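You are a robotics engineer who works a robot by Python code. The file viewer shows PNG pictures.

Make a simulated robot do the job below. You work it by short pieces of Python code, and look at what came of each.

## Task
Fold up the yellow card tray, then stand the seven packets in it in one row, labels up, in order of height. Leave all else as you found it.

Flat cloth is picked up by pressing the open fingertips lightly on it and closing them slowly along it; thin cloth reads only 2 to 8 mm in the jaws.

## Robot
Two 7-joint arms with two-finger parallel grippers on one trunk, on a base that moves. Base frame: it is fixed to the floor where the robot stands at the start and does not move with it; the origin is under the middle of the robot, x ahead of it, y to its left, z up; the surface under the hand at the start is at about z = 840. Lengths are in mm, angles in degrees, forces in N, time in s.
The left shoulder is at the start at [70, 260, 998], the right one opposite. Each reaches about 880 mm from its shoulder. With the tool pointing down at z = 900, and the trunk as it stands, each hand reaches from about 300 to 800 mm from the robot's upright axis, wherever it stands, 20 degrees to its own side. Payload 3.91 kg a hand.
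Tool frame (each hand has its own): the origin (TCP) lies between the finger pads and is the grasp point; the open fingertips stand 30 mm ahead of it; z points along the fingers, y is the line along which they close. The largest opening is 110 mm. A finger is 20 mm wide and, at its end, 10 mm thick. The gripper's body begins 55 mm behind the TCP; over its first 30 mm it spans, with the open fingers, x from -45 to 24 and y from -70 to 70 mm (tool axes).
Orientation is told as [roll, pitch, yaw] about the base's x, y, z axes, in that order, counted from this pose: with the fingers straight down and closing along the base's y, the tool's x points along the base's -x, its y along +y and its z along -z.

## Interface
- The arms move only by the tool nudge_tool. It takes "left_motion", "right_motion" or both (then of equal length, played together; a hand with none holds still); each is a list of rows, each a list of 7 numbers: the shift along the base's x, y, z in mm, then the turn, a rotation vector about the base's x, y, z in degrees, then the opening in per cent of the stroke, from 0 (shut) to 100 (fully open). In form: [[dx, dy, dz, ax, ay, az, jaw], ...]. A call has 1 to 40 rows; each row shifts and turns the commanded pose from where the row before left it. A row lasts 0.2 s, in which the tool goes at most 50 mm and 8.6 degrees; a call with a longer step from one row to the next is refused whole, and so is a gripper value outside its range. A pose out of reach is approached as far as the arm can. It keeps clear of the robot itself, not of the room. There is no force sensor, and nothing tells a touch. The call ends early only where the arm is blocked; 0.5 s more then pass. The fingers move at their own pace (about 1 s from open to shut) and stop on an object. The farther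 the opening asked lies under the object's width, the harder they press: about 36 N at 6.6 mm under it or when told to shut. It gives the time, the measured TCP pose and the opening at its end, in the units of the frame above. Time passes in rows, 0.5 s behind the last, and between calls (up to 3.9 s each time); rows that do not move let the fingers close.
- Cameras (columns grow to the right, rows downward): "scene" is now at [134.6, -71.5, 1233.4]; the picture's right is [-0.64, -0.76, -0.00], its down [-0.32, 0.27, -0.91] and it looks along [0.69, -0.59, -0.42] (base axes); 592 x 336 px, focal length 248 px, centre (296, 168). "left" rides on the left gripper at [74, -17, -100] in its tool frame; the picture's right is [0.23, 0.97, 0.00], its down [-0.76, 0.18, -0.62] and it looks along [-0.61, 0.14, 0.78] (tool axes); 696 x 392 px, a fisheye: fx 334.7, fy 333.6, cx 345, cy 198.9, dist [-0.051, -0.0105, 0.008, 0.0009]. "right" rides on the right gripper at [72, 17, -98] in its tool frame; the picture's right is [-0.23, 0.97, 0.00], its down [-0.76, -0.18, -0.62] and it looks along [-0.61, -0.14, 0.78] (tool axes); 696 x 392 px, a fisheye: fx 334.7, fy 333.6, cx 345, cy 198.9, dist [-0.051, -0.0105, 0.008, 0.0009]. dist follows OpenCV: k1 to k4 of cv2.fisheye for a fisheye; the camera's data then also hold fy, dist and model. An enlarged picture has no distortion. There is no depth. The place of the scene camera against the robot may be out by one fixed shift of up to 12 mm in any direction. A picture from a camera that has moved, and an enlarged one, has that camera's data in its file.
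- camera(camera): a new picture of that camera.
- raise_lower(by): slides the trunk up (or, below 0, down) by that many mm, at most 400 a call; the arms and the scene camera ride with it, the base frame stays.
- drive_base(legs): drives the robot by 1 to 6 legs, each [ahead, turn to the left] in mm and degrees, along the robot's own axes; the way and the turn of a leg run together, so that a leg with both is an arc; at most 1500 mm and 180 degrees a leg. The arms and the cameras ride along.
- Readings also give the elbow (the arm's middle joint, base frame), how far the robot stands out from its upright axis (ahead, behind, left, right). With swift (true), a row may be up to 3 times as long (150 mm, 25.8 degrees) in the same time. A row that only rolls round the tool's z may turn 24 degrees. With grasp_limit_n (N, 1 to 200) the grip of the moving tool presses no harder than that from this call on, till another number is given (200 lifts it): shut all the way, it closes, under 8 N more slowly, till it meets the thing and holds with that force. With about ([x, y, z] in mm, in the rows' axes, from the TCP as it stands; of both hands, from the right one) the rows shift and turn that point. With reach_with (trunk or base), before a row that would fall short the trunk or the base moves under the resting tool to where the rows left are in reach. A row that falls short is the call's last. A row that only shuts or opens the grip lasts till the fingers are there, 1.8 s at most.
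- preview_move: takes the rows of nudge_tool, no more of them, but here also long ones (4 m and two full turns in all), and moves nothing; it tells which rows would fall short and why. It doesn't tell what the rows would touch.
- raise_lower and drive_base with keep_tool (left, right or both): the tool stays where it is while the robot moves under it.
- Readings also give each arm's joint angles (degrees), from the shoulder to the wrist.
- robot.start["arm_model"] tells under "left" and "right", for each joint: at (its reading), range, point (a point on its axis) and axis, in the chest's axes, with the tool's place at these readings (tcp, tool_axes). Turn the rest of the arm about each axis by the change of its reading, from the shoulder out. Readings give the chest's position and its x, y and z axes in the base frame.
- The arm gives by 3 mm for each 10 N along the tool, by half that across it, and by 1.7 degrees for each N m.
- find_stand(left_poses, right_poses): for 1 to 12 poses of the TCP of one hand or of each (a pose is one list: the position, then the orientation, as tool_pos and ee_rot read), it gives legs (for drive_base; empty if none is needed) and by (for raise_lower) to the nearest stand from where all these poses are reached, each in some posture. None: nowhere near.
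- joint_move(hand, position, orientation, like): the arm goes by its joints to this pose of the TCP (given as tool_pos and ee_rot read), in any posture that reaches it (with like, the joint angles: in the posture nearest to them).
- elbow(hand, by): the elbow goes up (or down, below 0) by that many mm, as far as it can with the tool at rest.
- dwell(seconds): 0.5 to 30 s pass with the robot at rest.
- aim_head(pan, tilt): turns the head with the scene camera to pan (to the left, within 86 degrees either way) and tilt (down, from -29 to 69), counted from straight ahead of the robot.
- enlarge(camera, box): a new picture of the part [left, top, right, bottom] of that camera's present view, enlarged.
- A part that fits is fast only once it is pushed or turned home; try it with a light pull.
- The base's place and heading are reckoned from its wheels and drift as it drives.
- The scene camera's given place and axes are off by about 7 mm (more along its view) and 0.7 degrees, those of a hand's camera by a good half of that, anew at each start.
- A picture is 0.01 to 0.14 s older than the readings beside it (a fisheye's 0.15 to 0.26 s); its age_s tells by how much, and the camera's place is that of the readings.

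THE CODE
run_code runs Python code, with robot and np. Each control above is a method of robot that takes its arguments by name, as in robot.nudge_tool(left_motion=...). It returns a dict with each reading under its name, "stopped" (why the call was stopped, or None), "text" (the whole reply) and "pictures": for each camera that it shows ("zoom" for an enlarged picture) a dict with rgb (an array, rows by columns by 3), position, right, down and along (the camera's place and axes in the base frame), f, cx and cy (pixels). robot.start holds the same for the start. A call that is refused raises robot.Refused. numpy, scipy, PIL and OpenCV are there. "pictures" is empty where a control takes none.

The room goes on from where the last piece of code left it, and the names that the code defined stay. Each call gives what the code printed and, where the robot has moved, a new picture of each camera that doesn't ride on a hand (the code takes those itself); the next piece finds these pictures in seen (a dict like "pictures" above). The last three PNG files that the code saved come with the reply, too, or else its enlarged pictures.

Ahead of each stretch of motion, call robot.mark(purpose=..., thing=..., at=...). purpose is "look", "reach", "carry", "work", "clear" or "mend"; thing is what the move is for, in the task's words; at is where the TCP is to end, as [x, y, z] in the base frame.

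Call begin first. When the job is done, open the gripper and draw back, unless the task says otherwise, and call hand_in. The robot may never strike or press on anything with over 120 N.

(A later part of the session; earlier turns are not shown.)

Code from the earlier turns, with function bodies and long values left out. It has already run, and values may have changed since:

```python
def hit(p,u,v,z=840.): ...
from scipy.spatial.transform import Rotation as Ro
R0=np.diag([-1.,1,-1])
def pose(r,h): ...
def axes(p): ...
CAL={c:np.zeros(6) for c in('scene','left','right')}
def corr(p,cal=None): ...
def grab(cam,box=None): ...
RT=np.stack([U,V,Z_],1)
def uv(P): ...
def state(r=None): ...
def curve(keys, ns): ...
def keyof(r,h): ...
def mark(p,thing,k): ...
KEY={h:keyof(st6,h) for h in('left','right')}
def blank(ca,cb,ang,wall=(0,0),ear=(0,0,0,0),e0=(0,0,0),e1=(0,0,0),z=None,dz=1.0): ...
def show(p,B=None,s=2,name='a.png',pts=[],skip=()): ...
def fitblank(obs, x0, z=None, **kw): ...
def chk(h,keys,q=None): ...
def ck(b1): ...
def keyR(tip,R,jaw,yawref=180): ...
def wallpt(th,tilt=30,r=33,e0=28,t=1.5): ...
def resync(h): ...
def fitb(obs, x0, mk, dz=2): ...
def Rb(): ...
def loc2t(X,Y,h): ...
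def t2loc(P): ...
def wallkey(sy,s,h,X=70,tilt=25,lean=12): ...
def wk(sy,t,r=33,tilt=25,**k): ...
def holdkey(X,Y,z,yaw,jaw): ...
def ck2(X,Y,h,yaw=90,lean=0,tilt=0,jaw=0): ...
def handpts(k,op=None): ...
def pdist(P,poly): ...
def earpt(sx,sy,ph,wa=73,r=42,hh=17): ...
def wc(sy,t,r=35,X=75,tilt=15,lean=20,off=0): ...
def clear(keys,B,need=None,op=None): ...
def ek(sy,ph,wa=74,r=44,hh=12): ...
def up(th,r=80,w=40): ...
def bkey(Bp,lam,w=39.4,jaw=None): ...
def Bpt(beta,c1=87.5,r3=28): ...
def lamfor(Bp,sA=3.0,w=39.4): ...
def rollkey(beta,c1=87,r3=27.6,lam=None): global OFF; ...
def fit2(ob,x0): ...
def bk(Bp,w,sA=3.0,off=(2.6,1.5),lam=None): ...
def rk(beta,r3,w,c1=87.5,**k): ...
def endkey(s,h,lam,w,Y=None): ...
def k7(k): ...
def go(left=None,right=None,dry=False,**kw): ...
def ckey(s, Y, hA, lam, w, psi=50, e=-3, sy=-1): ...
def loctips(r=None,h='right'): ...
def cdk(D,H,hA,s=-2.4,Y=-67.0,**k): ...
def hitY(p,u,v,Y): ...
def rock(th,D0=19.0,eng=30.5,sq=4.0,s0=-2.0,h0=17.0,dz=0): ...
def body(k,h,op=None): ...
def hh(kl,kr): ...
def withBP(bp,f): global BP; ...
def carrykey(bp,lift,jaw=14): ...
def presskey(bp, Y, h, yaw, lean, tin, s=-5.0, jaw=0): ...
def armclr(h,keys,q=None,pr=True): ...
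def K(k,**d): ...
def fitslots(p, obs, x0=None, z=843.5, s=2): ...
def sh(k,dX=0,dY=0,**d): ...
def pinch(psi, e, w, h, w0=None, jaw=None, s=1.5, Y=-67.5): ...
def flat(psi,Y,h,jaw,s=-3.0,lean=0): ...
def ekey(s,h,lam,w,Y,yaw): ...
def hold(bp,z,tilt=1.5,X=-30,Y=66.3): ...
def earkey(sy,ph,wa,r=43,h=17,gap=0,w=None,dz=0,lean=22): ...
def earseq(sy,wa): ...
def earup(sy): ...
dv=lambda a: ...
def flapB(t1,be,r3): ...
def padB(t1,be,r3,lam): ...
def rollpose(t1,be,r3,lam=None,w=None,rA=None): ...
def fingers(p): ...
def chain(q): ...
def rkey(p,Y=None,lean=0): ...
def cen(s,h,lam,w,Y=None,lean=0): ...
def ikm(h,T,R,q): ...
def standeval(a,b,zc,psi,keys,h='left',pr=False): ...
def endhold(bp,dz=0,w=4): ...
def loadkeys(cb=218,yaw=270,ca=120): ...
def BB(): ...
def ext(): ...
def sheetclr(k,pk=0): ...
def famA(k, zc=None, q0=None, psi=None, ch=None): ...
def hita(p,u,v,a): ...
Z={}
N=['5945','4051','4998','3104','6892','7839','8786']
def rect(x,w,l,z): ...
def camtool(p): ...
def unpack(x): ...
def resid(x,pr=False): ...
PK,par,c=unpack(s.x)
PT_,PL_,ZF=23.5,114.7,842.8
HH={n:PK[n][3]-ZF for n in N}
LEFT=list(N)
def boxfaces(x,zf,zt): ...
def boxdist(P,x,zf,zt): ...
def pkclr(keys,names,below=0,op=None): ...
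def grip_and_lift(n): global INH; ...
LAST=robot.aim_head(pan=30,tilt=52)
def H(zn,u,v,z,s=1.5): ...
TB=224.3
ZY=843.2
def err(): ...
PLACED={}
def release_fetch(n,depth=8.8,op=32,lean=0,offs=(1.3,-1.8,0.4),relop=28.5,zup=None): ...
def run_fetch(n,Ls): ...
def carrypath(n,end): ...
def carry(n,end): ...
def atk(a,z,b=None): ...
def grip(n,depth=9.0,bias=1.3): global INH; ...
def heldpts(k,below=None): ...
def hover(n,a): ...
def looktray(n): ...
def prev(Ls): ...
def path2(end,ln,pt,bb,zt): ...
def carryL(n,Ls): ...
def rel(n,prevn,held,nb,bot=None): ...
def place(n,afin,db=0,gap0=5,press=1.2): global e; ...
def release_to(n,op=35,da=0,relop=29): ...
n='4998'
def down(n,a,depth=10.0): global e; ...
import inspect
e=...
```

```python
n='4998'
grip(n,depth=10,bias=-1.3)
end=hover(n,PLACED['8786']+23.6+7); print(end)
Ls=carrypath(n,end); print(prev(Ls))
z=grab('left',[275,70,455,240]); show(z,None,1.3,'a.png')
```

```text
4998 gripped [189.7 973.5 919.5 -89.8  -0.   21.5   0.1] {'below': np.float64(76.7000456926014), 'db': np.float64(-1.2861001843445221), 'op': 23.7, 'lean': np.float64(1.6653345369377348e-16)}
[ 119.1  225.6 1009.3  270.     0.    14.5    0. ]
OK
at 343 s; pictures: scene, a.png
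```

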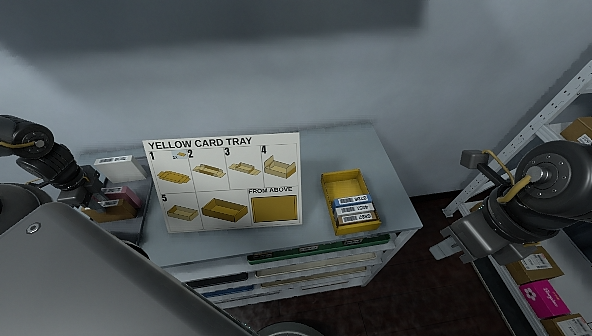

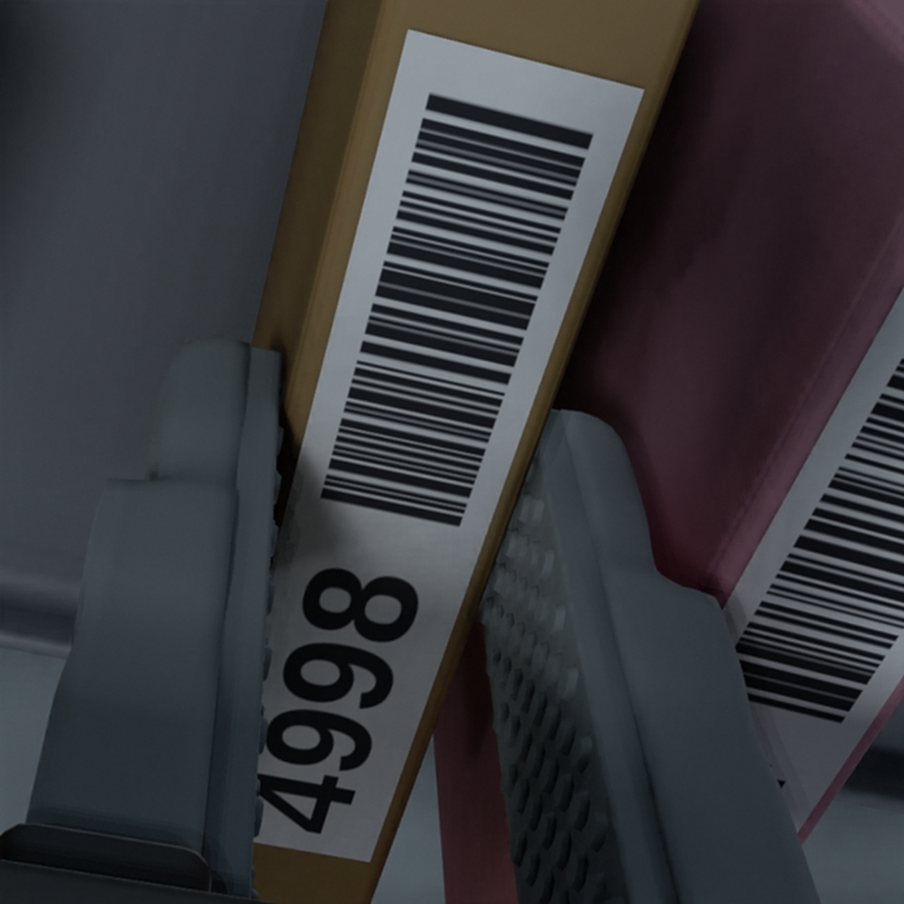

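```python
carryL(n,Ls); looktray(n)
```

```text
sheet 37 40 packets [7, 14, 14, 15, 34, 29, 17, 18, 30, 57, 92, 128, 165, 204, 245, 287, 330, 372] placed [76, 44, 21, 18, 16, 16, 16]
left: tip [ 117.4  225.3 1009.6] yaw/pitch/lean [-89.9  -0.1  -0.3] err [-1.8 -0.2  0.3] rerr [-0.3 -0.1  0.1] open 23.7 q [90, 6, -110, 71, -71, 6, 105] elbow [ 124.  450. 1377.]
right: tip [-161.7  195.3 1168.4] yaw/pitch/lean [-164.1   -4.6    6.3] err [ 1.1 -1.3  1.5] rerr [ 0.   0.  -0.1] open 24.1 q [123, 19, -119, 133, -49, 9, -33] elbow [-316.   -0. 1579.]
t 348.6 chest [-392.7  518.4 1392.4] stopped None
[-1.8 -0.3  0.3]
at 349 s; pictures: scene, a.png, b.png
```

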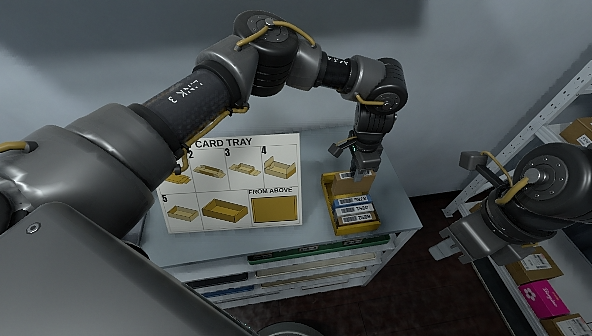

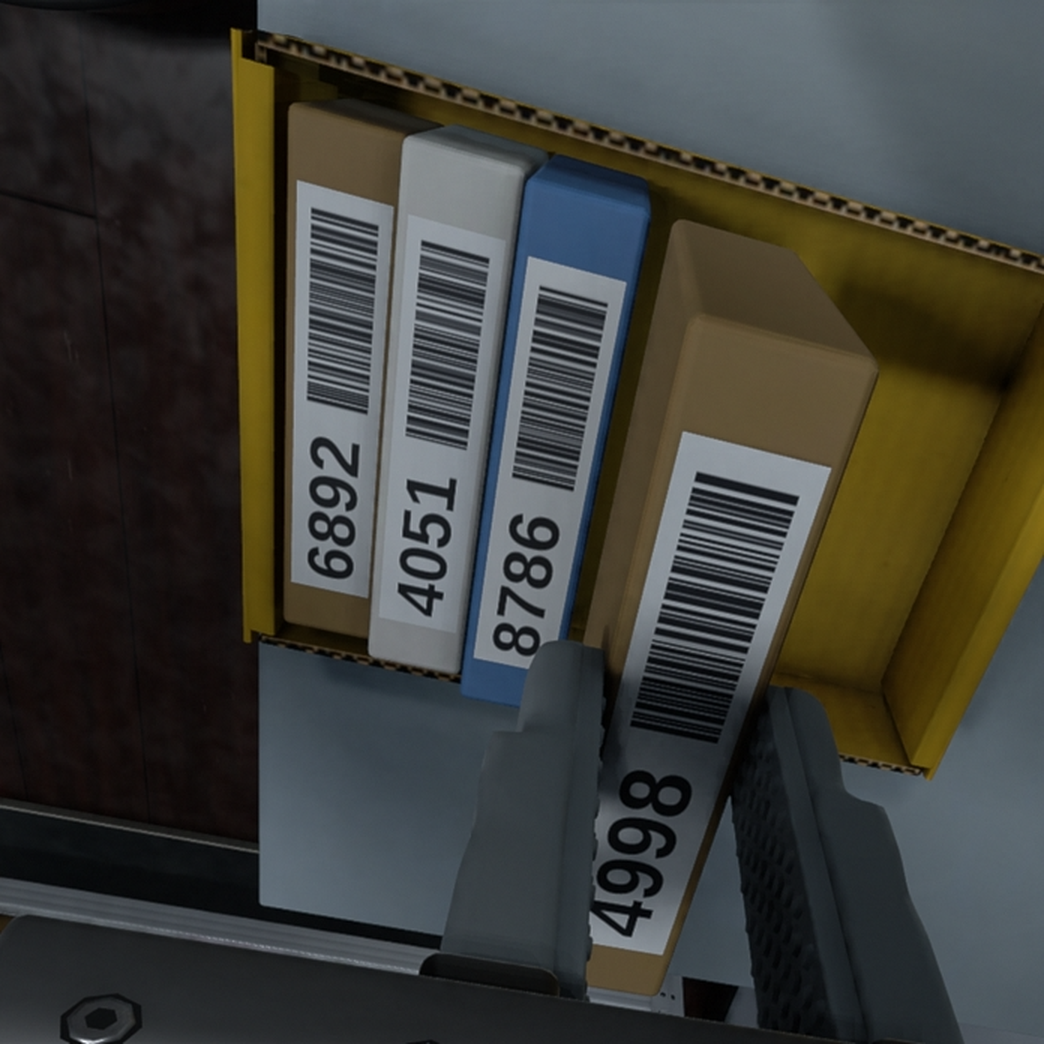

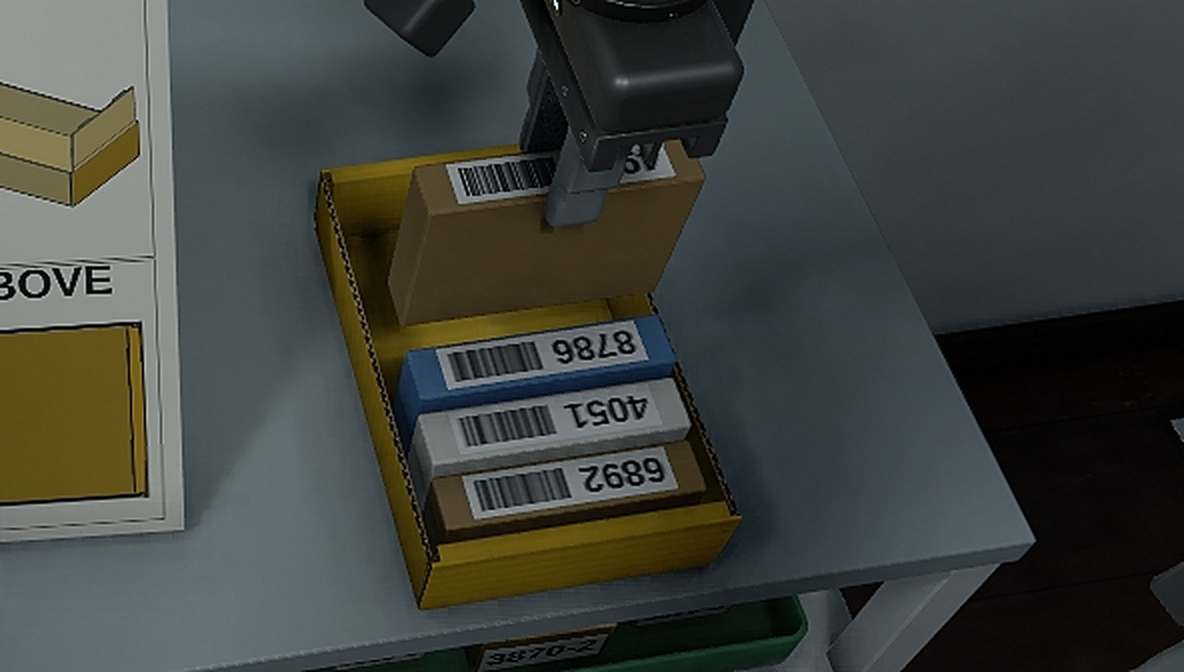

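```python
kk,d=rel(n,'8786',[(682,432),(830,466),(657,953)],[(527,257),(627,280),(474,660)],bot=(674,221))
```

```text
held [array([ 108.1,  272.4, 1019.7]), array([ 126.6,  272.7, 1019.7]), array([ 125.7,  187.9, 1019.7])] width 18.5 
neigh [array([ 80.7, 270.7, 918.6]), array([100.6, 271.4, 918.6]), array([ 81.3, 181.5, 918.6])] 
centres apart [26.7  1.5] hand [ 117.4  225.3 1009.6]
bottom corner [106.5 284.4 932.9]
at 349 s; pictures: none, as the robot has not moved
```

```python
Z['G']=z
print([H('G',*p,PK[n][3],s=1.3) for p in [(408,29),(644,89),(370,861)]])
z2=grab('left',[275,70,455,240]); show(z2,None,1.3,'a.png')
zz=grab('scene',[340,155,385,190]); show(zz,None,1.5,'b.png')
```

```text
[array([ 181.2, 1018.2,  929.6]), array([ 200.3, 1018.2,  929.6]), array([200.4, 930.2, 929.6])]
at 349 s; pictures: a.png, b.png
```

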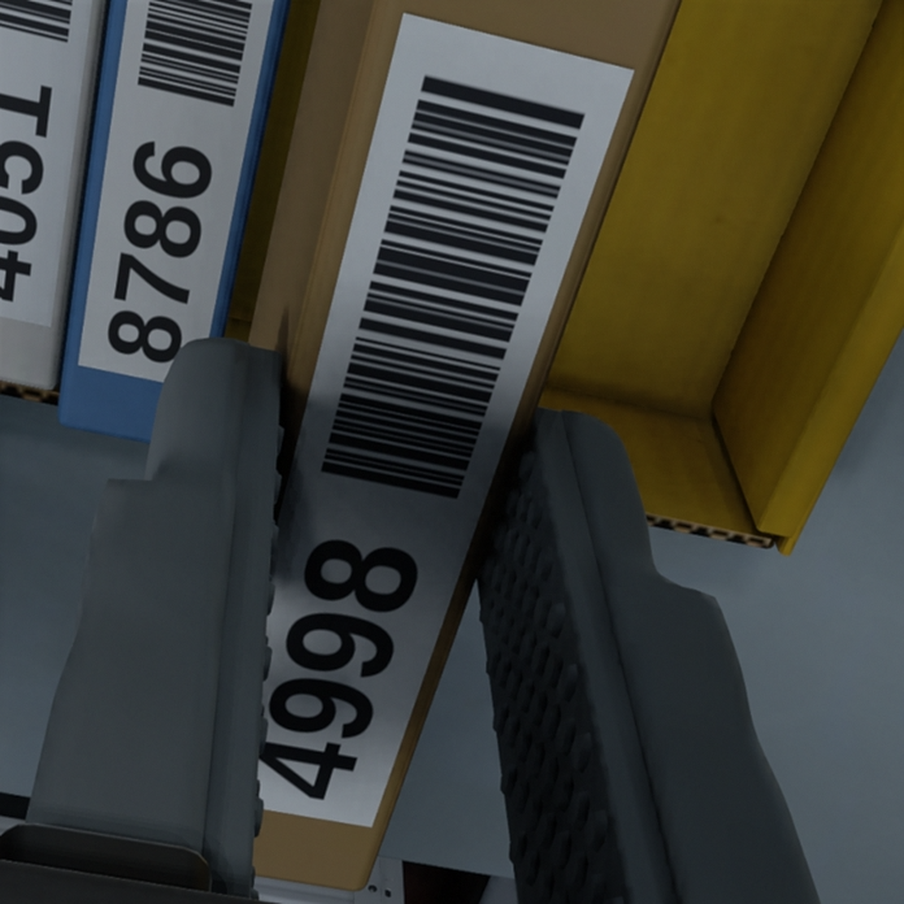

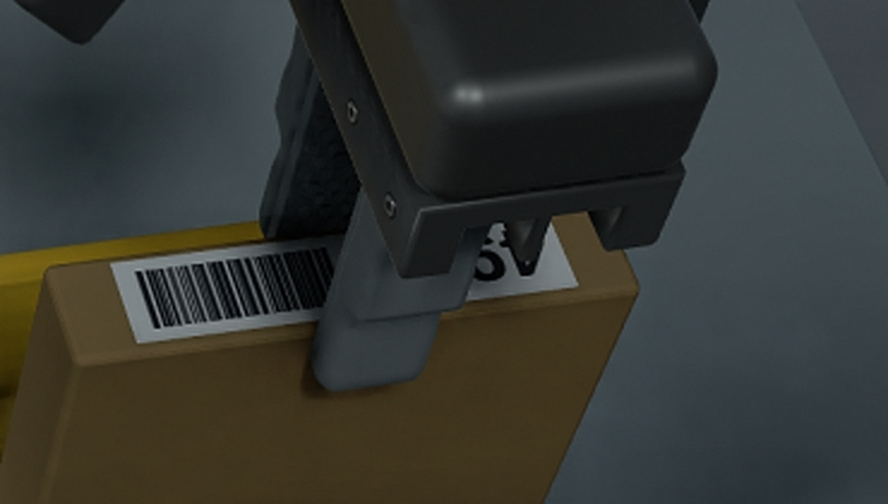

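```python
from scipy.optimize import least_squares
Z['G2']=z2
def slip(p0,p1,n,g0='G',g1='G2',s=1.3):
    P=np.array([H(g0,*p,PK[n][3],s=s) for p in p0]); c=P.mean(0); c=np.array([c[0],PK[n][1],c[2]])
    kk=keyof(LAST,'left')
    def f(x):
        t=np.radians(x[3]); Rm=np.array([[1,0,0],[0,np.cos(t),-np.sin(t)],[0,np.sin(t),np.cos(t)]])
        Q=(P-c)@Rm.T+x[:3]
        return np.concatenate([(uv(hit(corr(Z[g1]),p[0]/s,p[1]/s,q[2]))-q)[:2] for p,q in zip(p1,Q)])
    r=least_squares(f,[kk[0],kk[1],kk[2]+5,0]); print('label centre',r.x.round(1),'res',r.fun.round(2),'hand',kk[:3].round(1),'depth',(r.x[2]-kk[2]).round(1),'centre a at grip',c)
    return r.x
x=slip([(408,29),(644,89),(370,861),(429,95),(593,135),(461,526),(321,497)],[(403,13),(634,70),(373,827),(424,76),(584,114),(459,498),(322,471)],n)
```

```text
label centre [ 119.6  225.6 1015.6    0.4] res [-0.1 -0.1  0.  -0.   0.1  0.1 -0.1  0.1 -0.1  0.   0.  -0.   0.1 -0.1] hand [ 117.4  225.3 1009.6] depth 6.0 centre a at grip [192.2 972.2 929.6]
at 349 s; pictures: none, as the robot has not moved
```

```python
INH['below']+=4.1
kk,d=rel(n,'8786',[(682,432),(830,466),(657,953)],[(527,257),(627,280),(474,660)],bot=(674,221))
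print(H('H',262,42,892),H('H',1040,265,892),H('H',253,637,892),H('H',925,772,892))
print([H('H',*p,ZY+76) for p in[(527,178),(650,203),(462,695)]], [H('H',*p,kk[2]+6) for p in[(697,312),(877,368),(660,992)]])
```

```text
held [array([ 108.5,  271.3, 1015.6]), array([ 127.6,  271.6, 1015.6]), array([ 126.7,  184. , 1015.6])] width 19.1 
neigh [array([ 80.7, 270.7, 918.6]), array([100.6, 271.4, 918.6]), array([ 81.3, 181.5, 918.6])] 
centres apart [27.4  0.4] hand [ 117.4  225.3 1009.6]
bottom corner [106.7 284.  928.8]
[ 22.9 290.6 892. ] [189.2 291.2 892. ] [ 19.3 160.  892. ] [218.8 160.4 892. ]
[array([ 78.8, 283.4, 919.2]), array([102.1, 284.9, 919.2]), array([ 79.6, 171.2, 919.2])] [array([ 106.9,  284.3, 1015.6]), array([ 129.1,  283.5, 1015.6]), array([ 129.6,  174.3, 1015.6])]
at 349 s; pictures: none, as the robot has not moved
```

```python
place(n,113.8,db=-1.5,gap0=4,press=1.0)
```

```text
left: tip [114.3 223.5 923.1] yaw/pitch/lean [-89.9  -0.   -0.3] err [-1.3 -0.4  0.4] rerr [-0.3 -0.   0.1] open 23.7 q [81, 3, -113, 61, -65, 3, 99] elbow [ 110.  440. 1317.]
right: tip [-161.9  195.1 1168.4] yaw/pitch/lean [-164.    -4.7    6.1] err [ 0.8 -1.5  1.5] rerr [-0.2 -0.1 -0. ] open 24.1 q [123, 19, -119, 133, -49, 9, -33] elbow [-316.   -0. 1579.]
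t 350.3 chest [-393.1  518.  1392.5] stopped None
[-1.3 -0.6  0.4] floor contact expected at 924.0
at 350 s; pictures: scene, a.png, b.png
```

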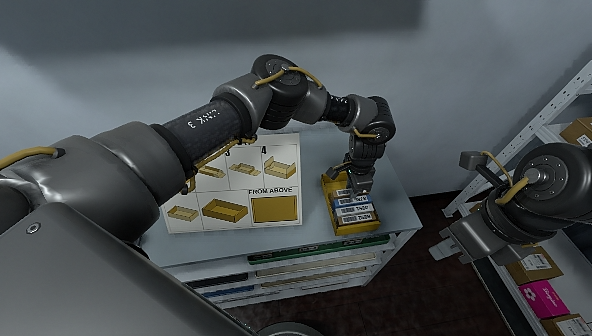

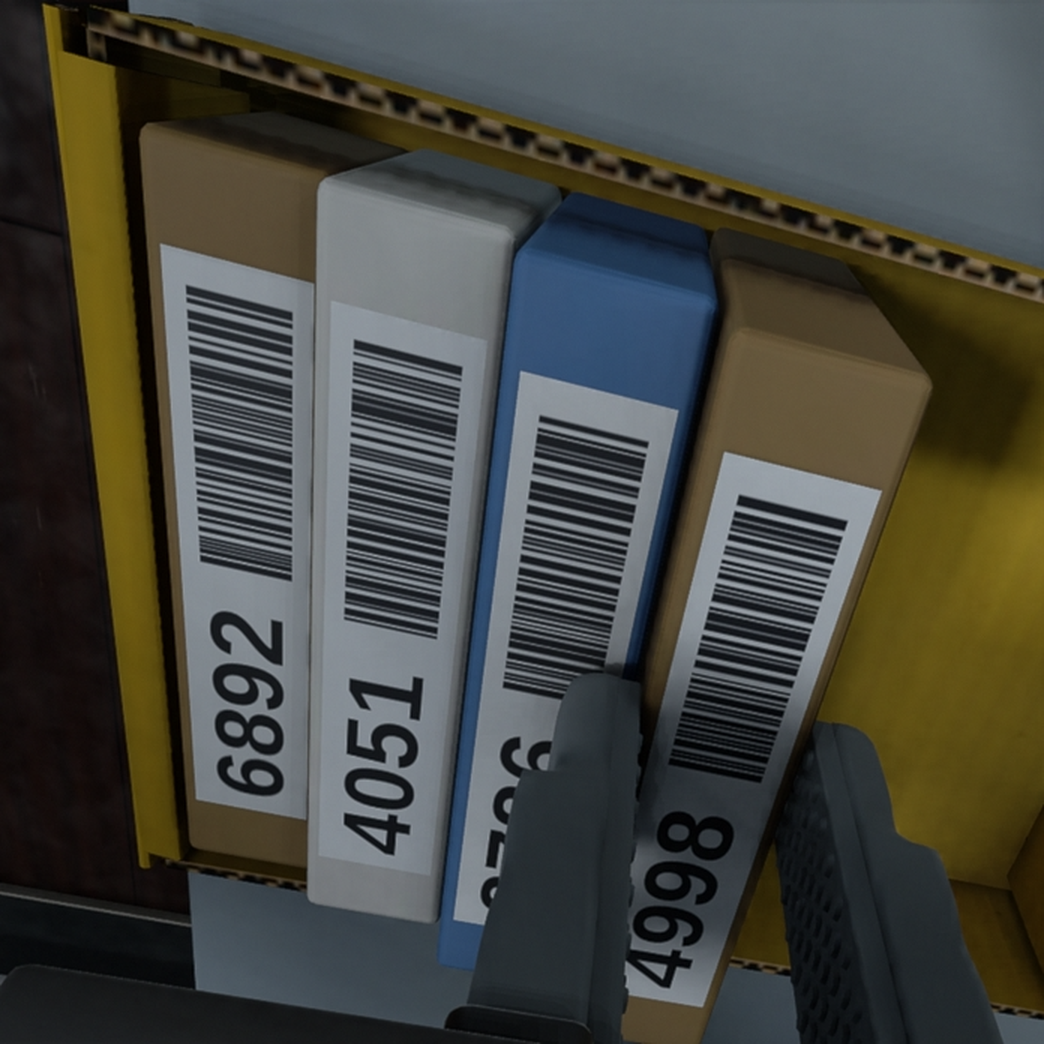

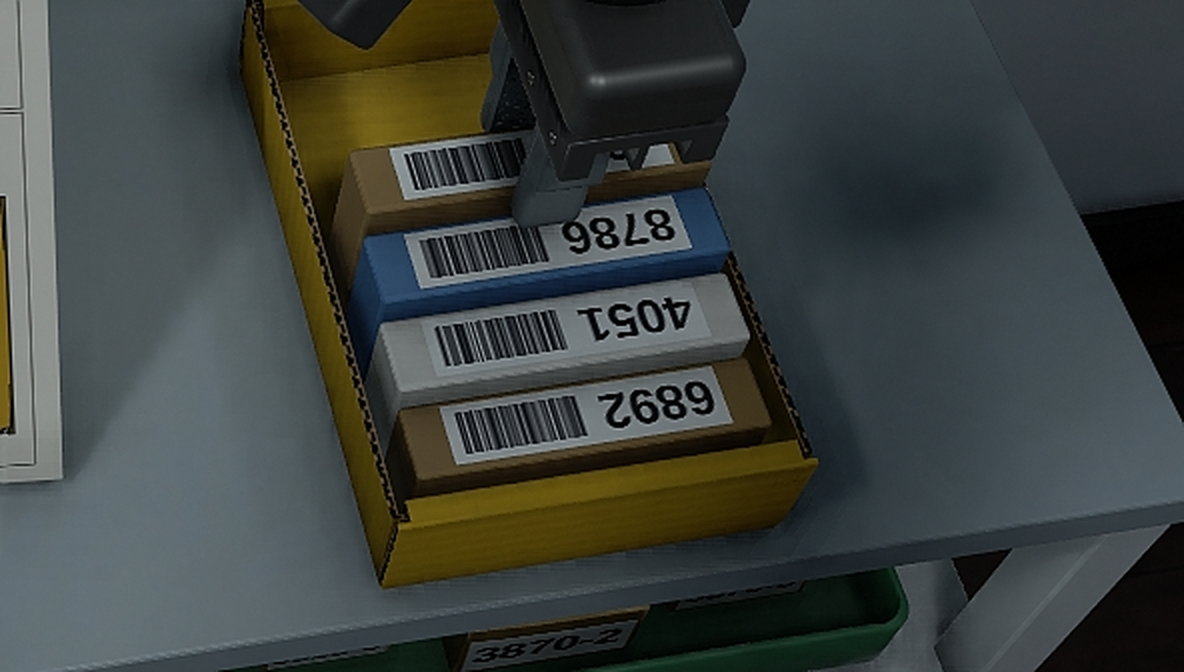

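```python
for z in(930.2,929,928): print(z,[H('U1',*p,z) for p in[(722,453),(882,491),(702,1006)]])
print([H('U1',*p,919.2) for p in[(521,372),(678,409),(453,920)]])
print([H('U1',*p,908.2) for p in[(331,301),(488,339),(319,856)]])
print([H('U1',*p,897.2) for p in[(161,245),(196,801)]])
```

```text
930.2 [array([105.9, 268.5, 930.2]), array([125.4, 268.8, 930.2]), array([125.2, 182. , 930.2])]
929 [array([106.1, 268.2, 929. ]), array([125.7, 268.5, 929. ]), array([125.5, 180.9, 929. ])]
928 [array([106.2, 268. , 928. ]), array([125.9, 268.2, 928. ]), array([125.7, 179.9, 928. ])]
[array([ 81.4, 269.1, 919.2]), array([100.6, 269.4, 919.2]), array([ 81.6, 181.8, 919.2])]
[array([ 56.4, 269. , 908.2]), array([ 75.9, 269.3, 908.2]), array([ 56.5, 181.6, 908.2])]
[array([ 32.2, 268.1, 897.2]), array([ 32. , 180.3, 897.2])]
at 350 s; pictures: none, as the robot has not moved
```

```python
n='3104'; release_to(n,op=38,da=-1.3)
```

```text
sheet 48 packets [208, 168, 131, 98, 71, 54, 48, 44, 49, 44, 29, 13] rows 28
left: tip [227.6 966.5 953.6] yaw/pitch/lean [-93.2   0.1   0. ] err [-1.2  1.   1.1] rerr [ 0.   0.1 -0. ] open 37.8 q [79, 98, -116, 82, -53, 6, 21] elbow [  37.  994. 1384.]
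right: tip [-161.8  195.3 1169.2] yaw/pitch/lean [-164.    -4.7    6.1] err [ 0.9 -1.3  2.3] rerr [-0.2 -0.1 -0. ] open 24.1 q [123, 19, -119, 133, -49, 9, -33] elbow [-314.   -0. 1580.]
t 357.0 chest [-394.3  519.2 1393.1] stopped None
[-1.3  1.   1.1]
at 357 s; pictures: scene, a.png, b.png
```

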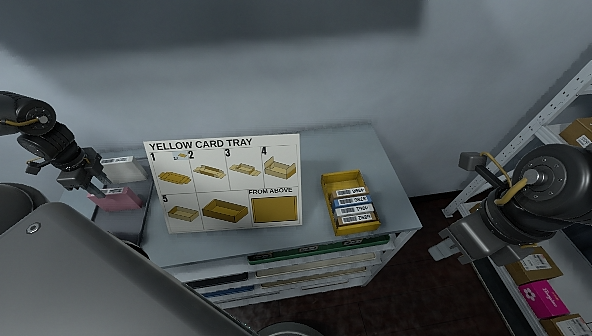

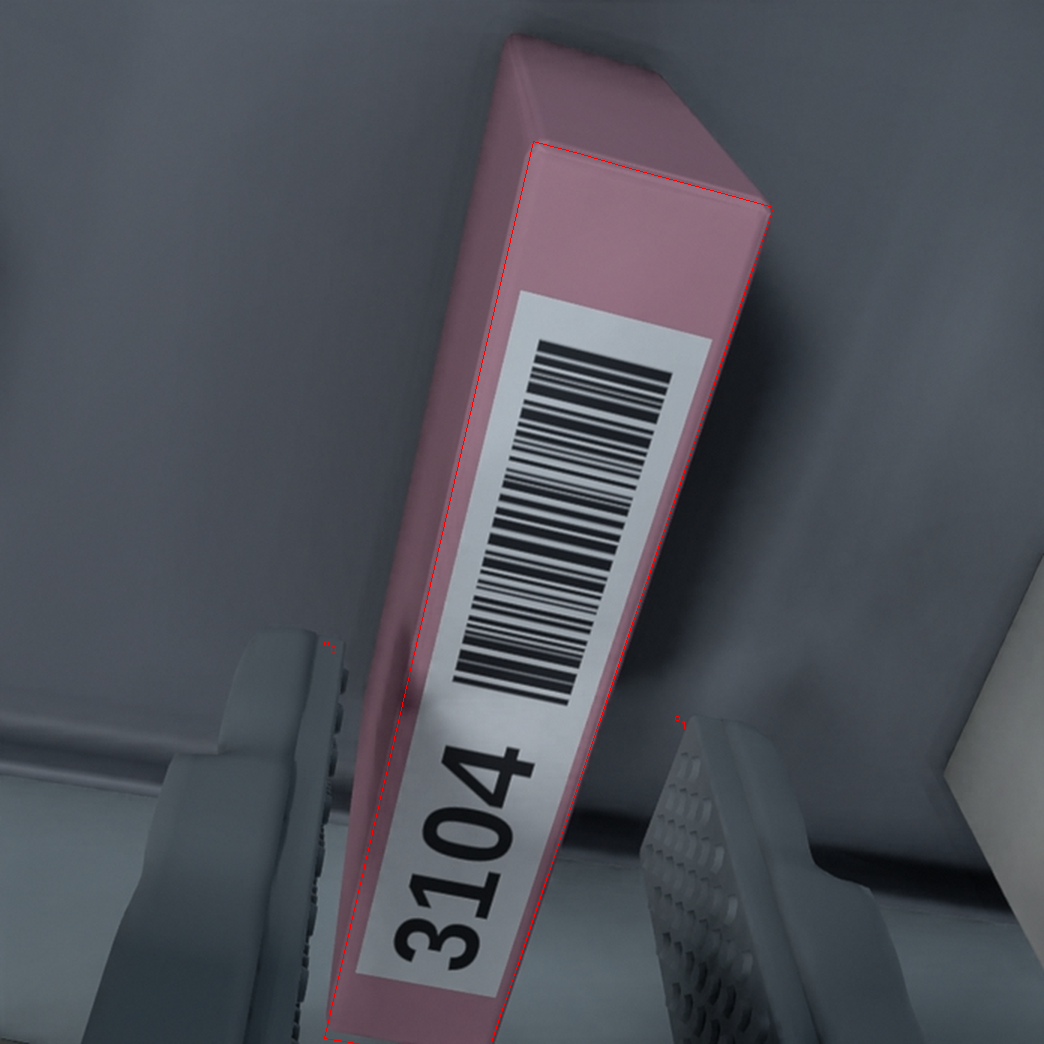

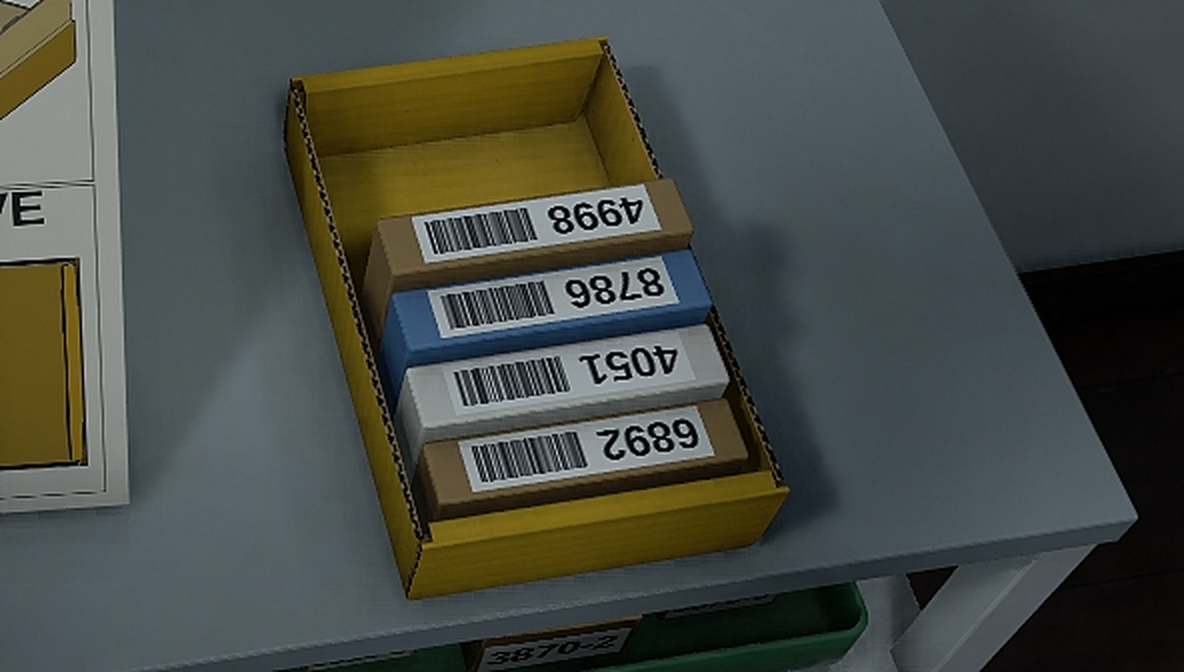

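```python
down(n,229.0,depth=14)
grip(n,depth=14,bias=-1.2)
end=hover(n,PLACED['4998']+23.6+7); end[2]+=3; print(end)
Ls=carrypath(n,end); print(prev(Ls))
Z['G']=grab('left',[275,70,455,240]); show(Z['G'],None,1.3,'a.png')
```

```text
[230.3 965.6 925.2 -93.2   0.   34.4   0.1] depth 15.3 [-0.   0.1 -0.2]
3104 gripped [229.1 965.  927.8 -93.2   0.   21.9   0.1] {'below': np.float64(85.00004569260136), 'db': np.float64(1.531279434601956), 'op': 24.1, 'lean': np.float64(1.6653345369377348e-16)}
[ 144.9  222.8 1032.   270.     0.    14.5    0. ]
OK
at 359 s; pictures: scene, a.png
```

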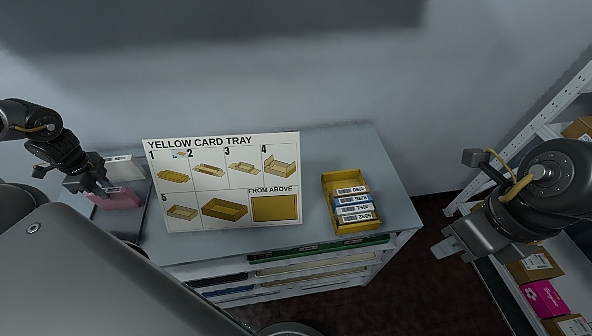

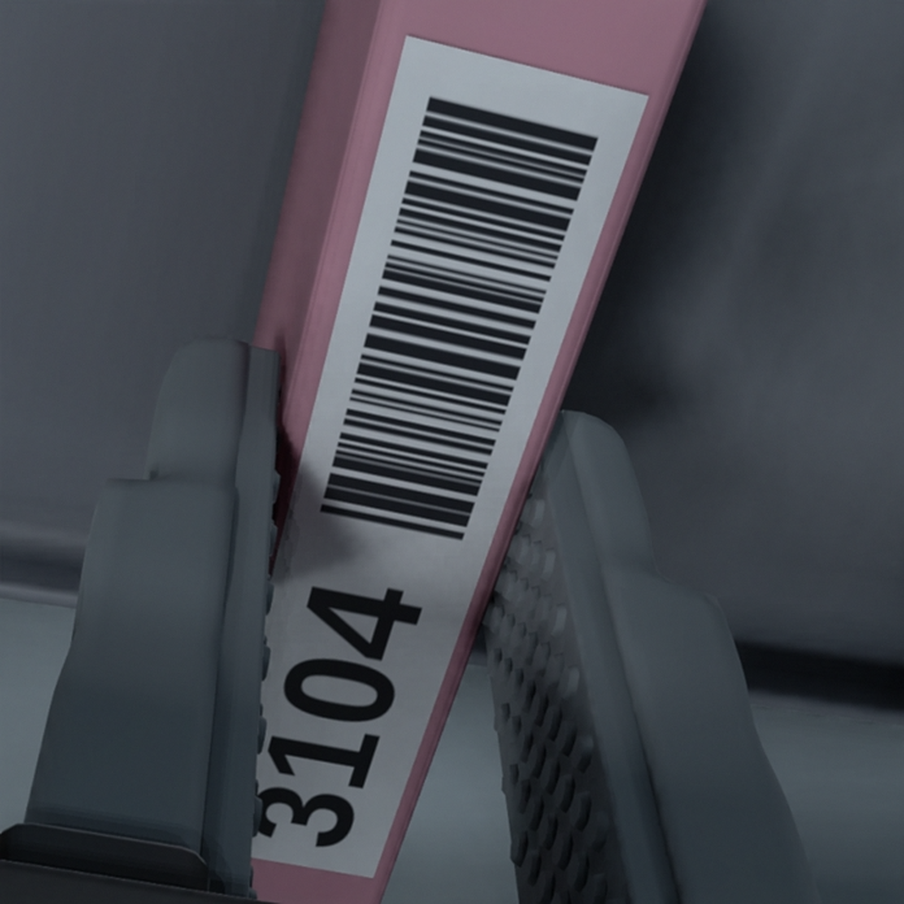

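```python
carryL(n,Ls); looktray(n); Z['G2']=grab('left',[275,70,455,240]); show(Z['G2'],None,1.3,'c.png')
```

```text
sheet 34 34 packets [77, 83, 85, 98, 72, 45, 34, 27, 25, 22, 21, 29, 54, 87, 124, 163, 202, 243] placed [80, 49, 30, 19, 16, 17, 18]
left: tip [ 142.3  224.3 1031.4] yaw/pitch/lean [-90.4   0.   -0.4] err [-2.6  1.8 -0.6] rerr [-0.4  0.  -0.4] open 24.1 q [93, 6, -112, 68, -71, 11, 101] elbow [ 131.  451. 1396.]
right: tip [-160.9  195.8 1167.8] yaw/pitch/lean [-164.1   -4.6    6.2] err [ 1.9 -0.9  0.9] rerr [-0.1 -0.  -0.1] open 24.1 q [124, 19, -118, 133, -49, 11, -33] elbow [-317.    3. 1577.]
t 365.7 chest [-393.   520.3 1384.6] stopped None
[-2.6  1.6 -0.6]
at 366 s; pictures: scene, a.png, b.png, c.png
```

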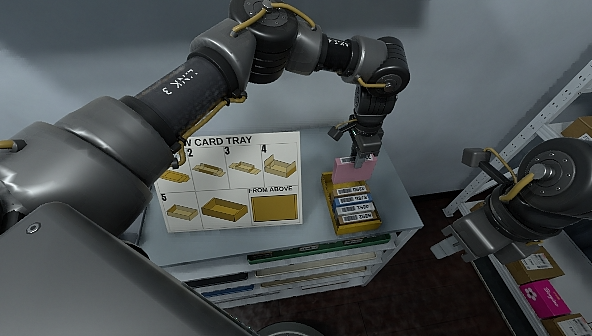

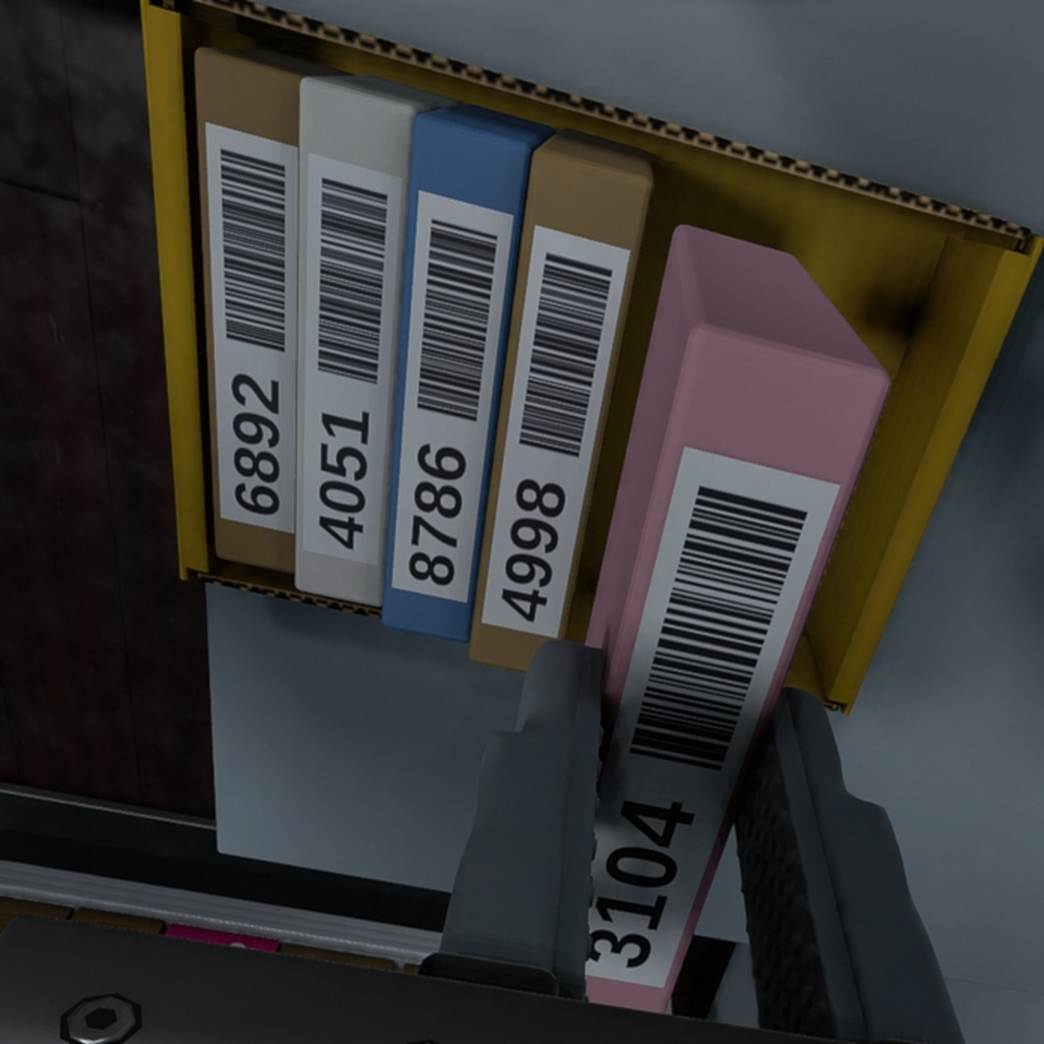

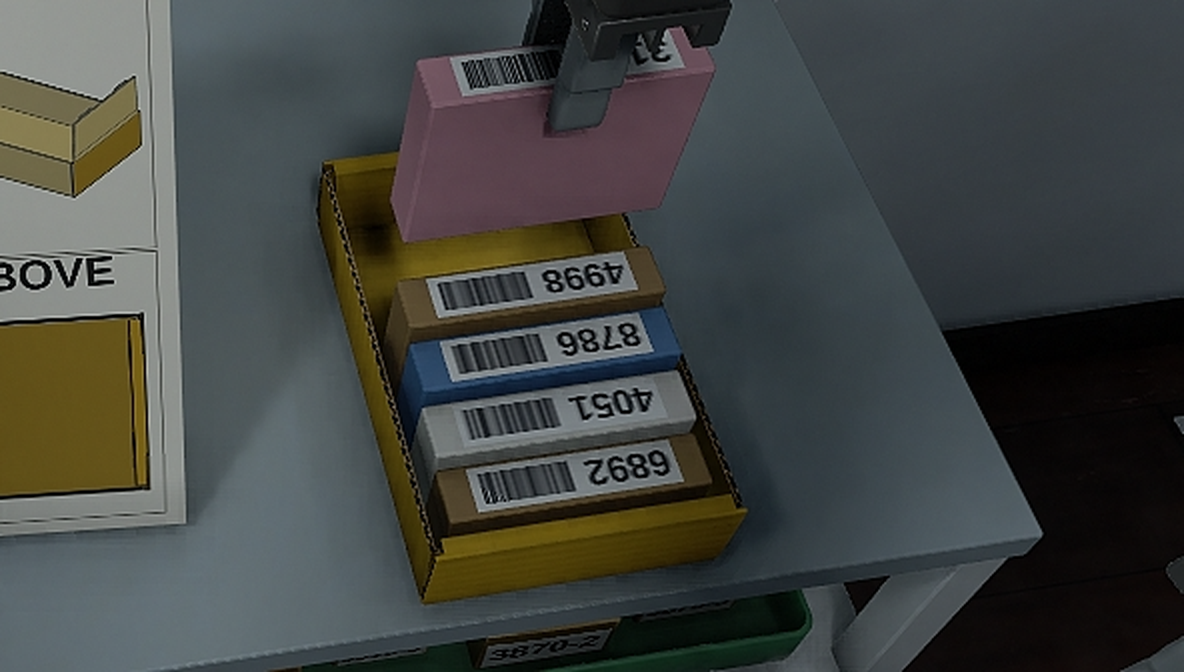

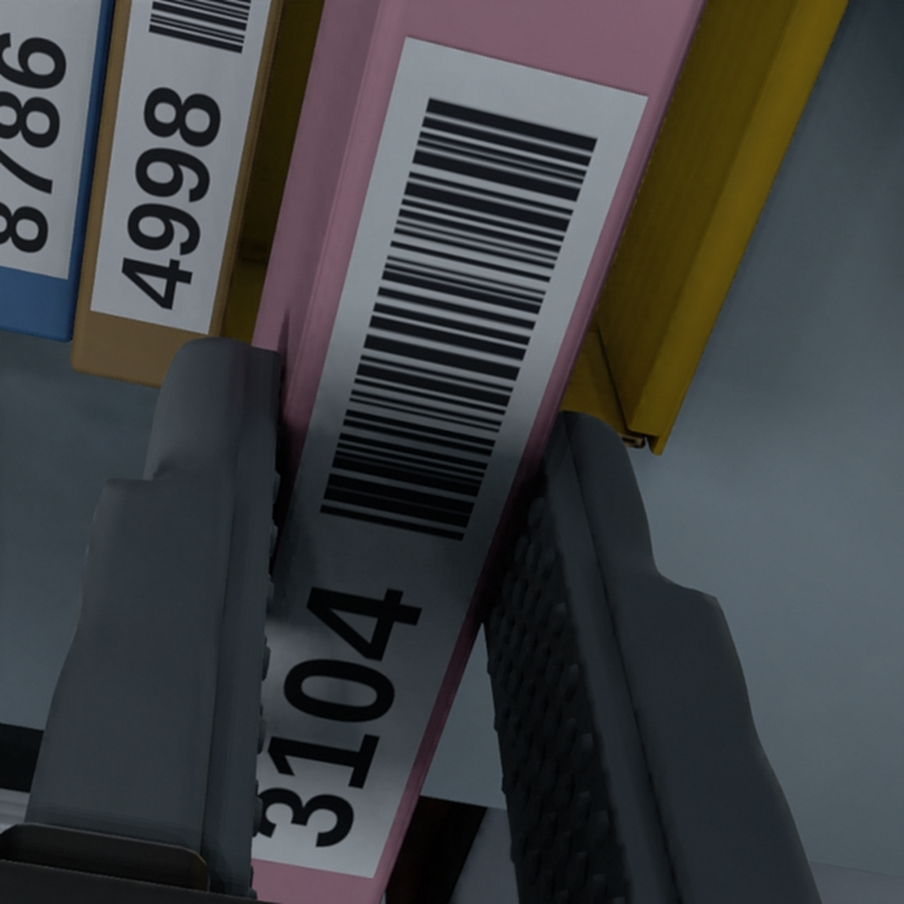

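```python
kk,d=rel(n,'4998',[(684,448),(839,485),(666,987)],[(535,225),(630,250),(484,624)],bot=(677,226))
print(H('H',200,5,892),H('H',1015,228,892),H('H',203,577,892),H('H',830,706,892))
print('far wall inner top',H('H',1000,247,892),H('H',826,697,892))
print([H('H',*p,ZY+87) for p in[(532,152),(652,182),(472,660)]], [H('H',*p,kk[2]+13) for p in[(697,324),(889,375)]])
```

```text
held [array([ 133.8,  267.8, 1044.1]), array([ 153.3,  267.9, 1044.1]), array([ 154. ,  177.1, 1044.1])] width 19.5 
neigh [array([105.6, 271.1, 930. ]), array([125.3, 271.3, 930. ]), array([106.5, 181.6, 930. ])] 
centres apart [28.1 -3.4] hand [ 142.3  224.3 1031.4]
bottom corner [132.8 279.2 946.4]
[ 28.5 288.8 892. ] [213.7 291.3 892. ] [ 22.7 158.5 892. ] [215.5 159.  892. ]
far wall inner top [212. 287. 892.] [213.2 161.8 892. ]
[array([103.2, 282.9, 930.2]), array([127.1, 283.5, 930.2]), array([104.7, 170.7, 930.2])] [array([ 131.8,  280.9, 1044.4]), array([ 154.5,  280.9, 1044.4])]
at 366 s; pictures: none, as the robot has not moved
```

```python
print([H('G',*p,PK[n][3],s=1.3) for p in [(407,36),(648,96),(376,877)]])
print([H('G2',*p,kk[2]+12.7,s=1.3) for p in [(407,37),(647,97),(376,877)]], kk)
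print([H('G2',*p,930,s=1.3) for p in [(90,312),(209,333)]])
zz=grab('scene',[322,148,392,225]); Z['S']=zz
kk=keyof(LAST,'left')
B={m:boxfaces(np.array([PLACED[m]+1.3,TB+1.5,0]),ZY,ZY+HH[m])[0] for m in PLACED}
B['h']=boxfaces(np.array([kk[0]+1.3,kk[1]+1.5,0]),kk[2]-85,kk[2]+13)[0]
show(zz,B,1.6,'a.png'); show(Z['H'],B,1.5,'b.png')
```

```text
[array([ 221.8, 1011.5,  940.5]), array([ 240.9, 1010.5,  940.5]), array([236.7, 922.5, 940.5])]
[array([ 133.8,  268. , 1044.1]), array([ 153.3,  267.9, 1044.1]), array([ 153.8,  177.1, 1044.1])] [ 142.3  224.3 1031.4  -90.4   -0.4   21.9    0. ]
[array([105.8, 181.6, 930. ]), array([125.8, 182.4, 930. ])]
at 366 s; pictures: a.png, b.png
```

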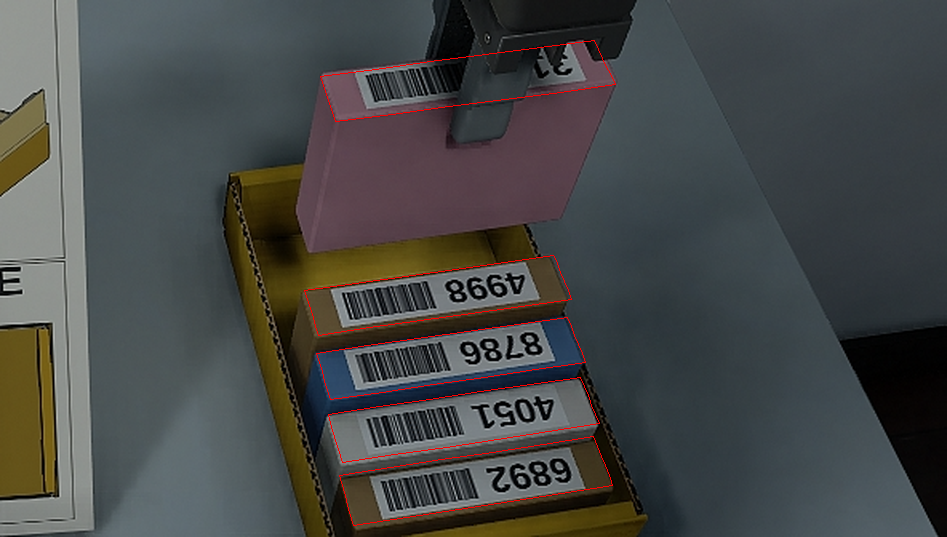

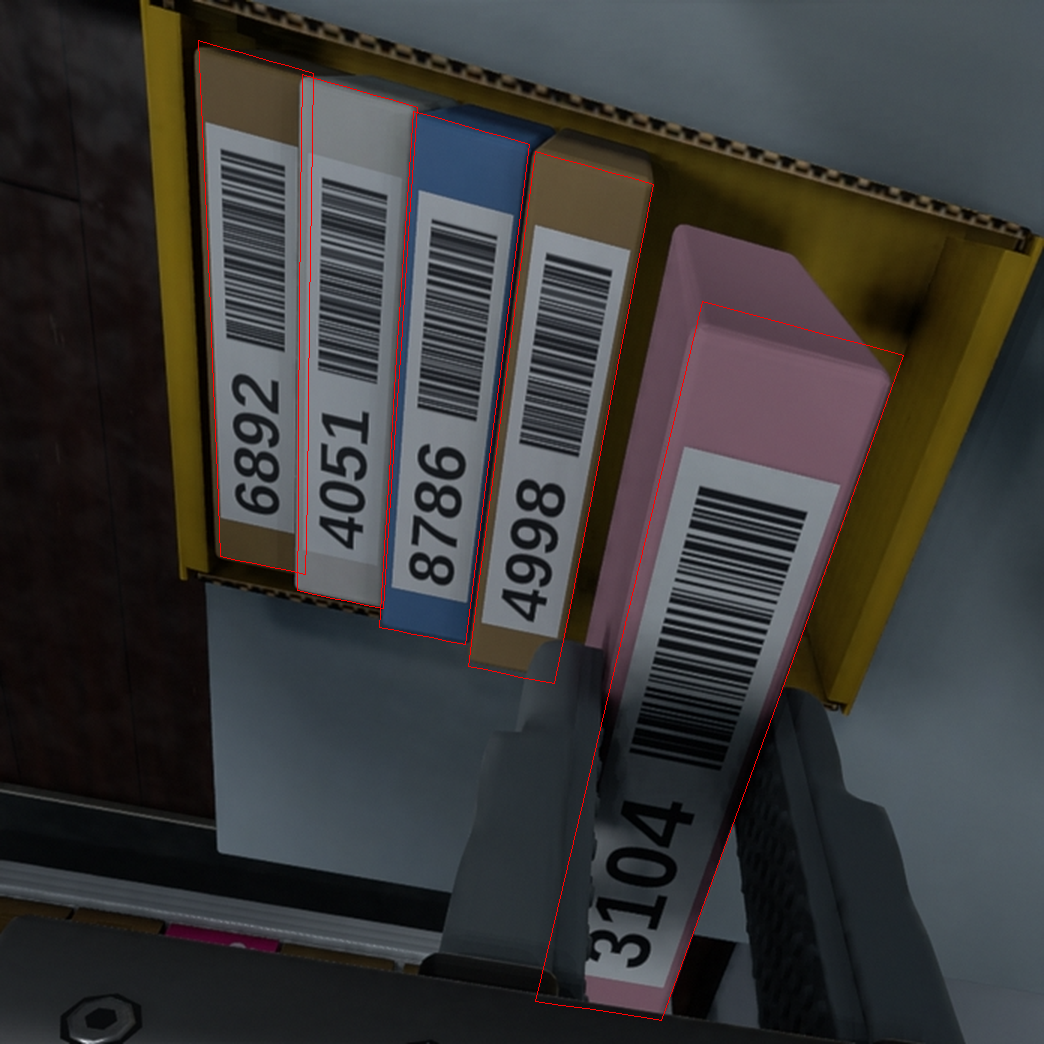

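```python
r=robot.camera(camera='left'); print([k for k in r.keys()]); print(r['text'][:900])
p=r['pictures']['left']; print(uv(np.array(p['position'])), uv(np.array(Z['G2']['position'])), uv(np.array(Z['G']['position'])), uv(np.array(Z['U1']['position'])))
T,R=pose(LAST,'left'); print(R.T@(np.array(p['position'])-T))
```

```text
['stopped', 'text', 'taken', 'pictures']
taken
[ 124.7  297.1 1162.7] [ 124.7  297.1 1162.7] [ 214.7 1039.2 1056.9] [  97.   296.3 1053.1]
[  71.8  -18.  -101.8]
at 366 s; pictures: none, as the robot has not moved
```

```python
def toolfrom(p):
    M0=np.array([[0.23,0.97,0],[-0.76,0.18,-0.62],[-0.61,0.14,0.78]])
    return M0
# camera mount as given by an earlier picture taken at rest
print(Z['G']['M'].round(3))
p0=robot.start['pictures']['left'] if 'left' in robot.start['pictures'] else None
print(p0 is not None, [k for k in robot.start.keys()])
```

```text
[[ 1.  -0.1 -0.1]
 [-0.1 -0.8 -0.6]
 [-0.   0.6 -0.8]]
True ['stopped', 'text', 'time_s', 'left_tool_pos', 'left_ee_rot', 'left_opening', 'left_joint angles', 'left_elbow', 'right_tool_pos', 'right_ee_rot', 'right_opening', 'right_joint angles', 'right_elbow', 'trunk travel left (down, up)', 'robot x, y, heading', 'stands out', 'chest position', 'chest axes', 'head pan, tilt', 'pictures', 'arm_model']
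at 366 s; pictures: none, as the robot has not moved
```

```python
T0,R0s=pose(robot.start,'left'); MC=R0s.T@axes(p0); PC=R0s.T@(np.array(p0['position'])-T0); print(PC,MC.round(2).tolist())
def nowkey():
    p=robot.camera(camera='left')['pictures']['left']; R=axes(p)@MC.T; U,_,Vt=np.linalg.svd(R); R=U@Vt
    T=np.array(p['position'])-R@PC; e=Ro.from_matrix(RT.T@R@R0.T).as_euler('zyx',degrees=True)
    return np.array([*uv(T+30*R[:,2]),e[0],e[2],LAST['left_opening']/1.1,e[1]])
kn=nowkey(); print(kn, KEY['left'])
top=kn[2]+12.7
a=[H('H',*p,top) for p in [(684,448),(839,485),(666,987)]]; print(a, 'bottom',H('H',677,226,kn[2]-85))
```

```text
[  74.6  -17.7 -100.7] [[0.23, -0.76, -0.61], [0.97, 0.18, 0.14], [0.0, -0.62, 0.78]]
[ 142.   221.1 1032.8  -90.4   -0.6   21.9   -0. ] [ 144.9  222.8 1032.   270.    -0.    14.5    0. ]
[array([ 133.6,  268.2, 1045.5]), array([ 152.9,  268.2, 1045.5]), array([ 153.6,  178.5, 1045.5])] bottom [132.7 279.3 947.8]
at 366 s; pictures: none, as the robot has not moved
```

```python
def place2(n,afin,b,zfin,ee,gap0=4):
    global e
    e=np.array(ee,float); z0=nowkey()[2]
    Ls=curve([KEY['left'],atk(afin+gap0,(z0+zfin)/2+5,b),atk(afin+gap0-1,zfin+9,b),atk(afin+1.0,zfin+2.2,b),atk(afin,zfin+0.4,b),atk(afin,zfin,b)],[2,2,1,1,1])
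    mark('carry','packet '+n,Ls[-1]); go(left=Ls); state(); kk=nowkey(); print(kk.round(1),'floor contact expected at',(ZY+INH['below']).round(1))
    PLACED[n]=kk[0]
    Z['U1']=grab('left',[180,0,440,215]); show(Z['U1'],None,1.5,'a.png'); z=grab('scene',[315,165,400,245]); show(z,None,2,'b.png')
place2(n,138.6,223.5,931.0,(-2.0,-0.9,0.5))
```

```text
left: tip [140.2 225.4 929.9] yaw/pitch/lean [-90.3   0.   -0. ] err [-0.4  1.  -0.6] rerr [ 0.  -0.  -0.3] open 24.1 q [84, 3, -117, 59, -63, 8, 98] elbow [ 113.  440. 1326.]
right: tip [-161.2  194.4 1168.3] yaw/pitch/lean [-164.1   -4.6    6.3] err [ 1.6 -2.3  1.4] rerr [ 0.   0.  -0.1] open 24.1 q [124, 19, -118, 133, -49, 11, -33] elbow [-320.    2. 1579.]
t 367.5 chest [-393.3  519.6 1381.8] stopped None
[139.1 223.6 931.2 -90.5   0.1  21.9  -0.1] floor contact expected at 928.2
at 368 s; pictures: scene, a.png, b.png
```

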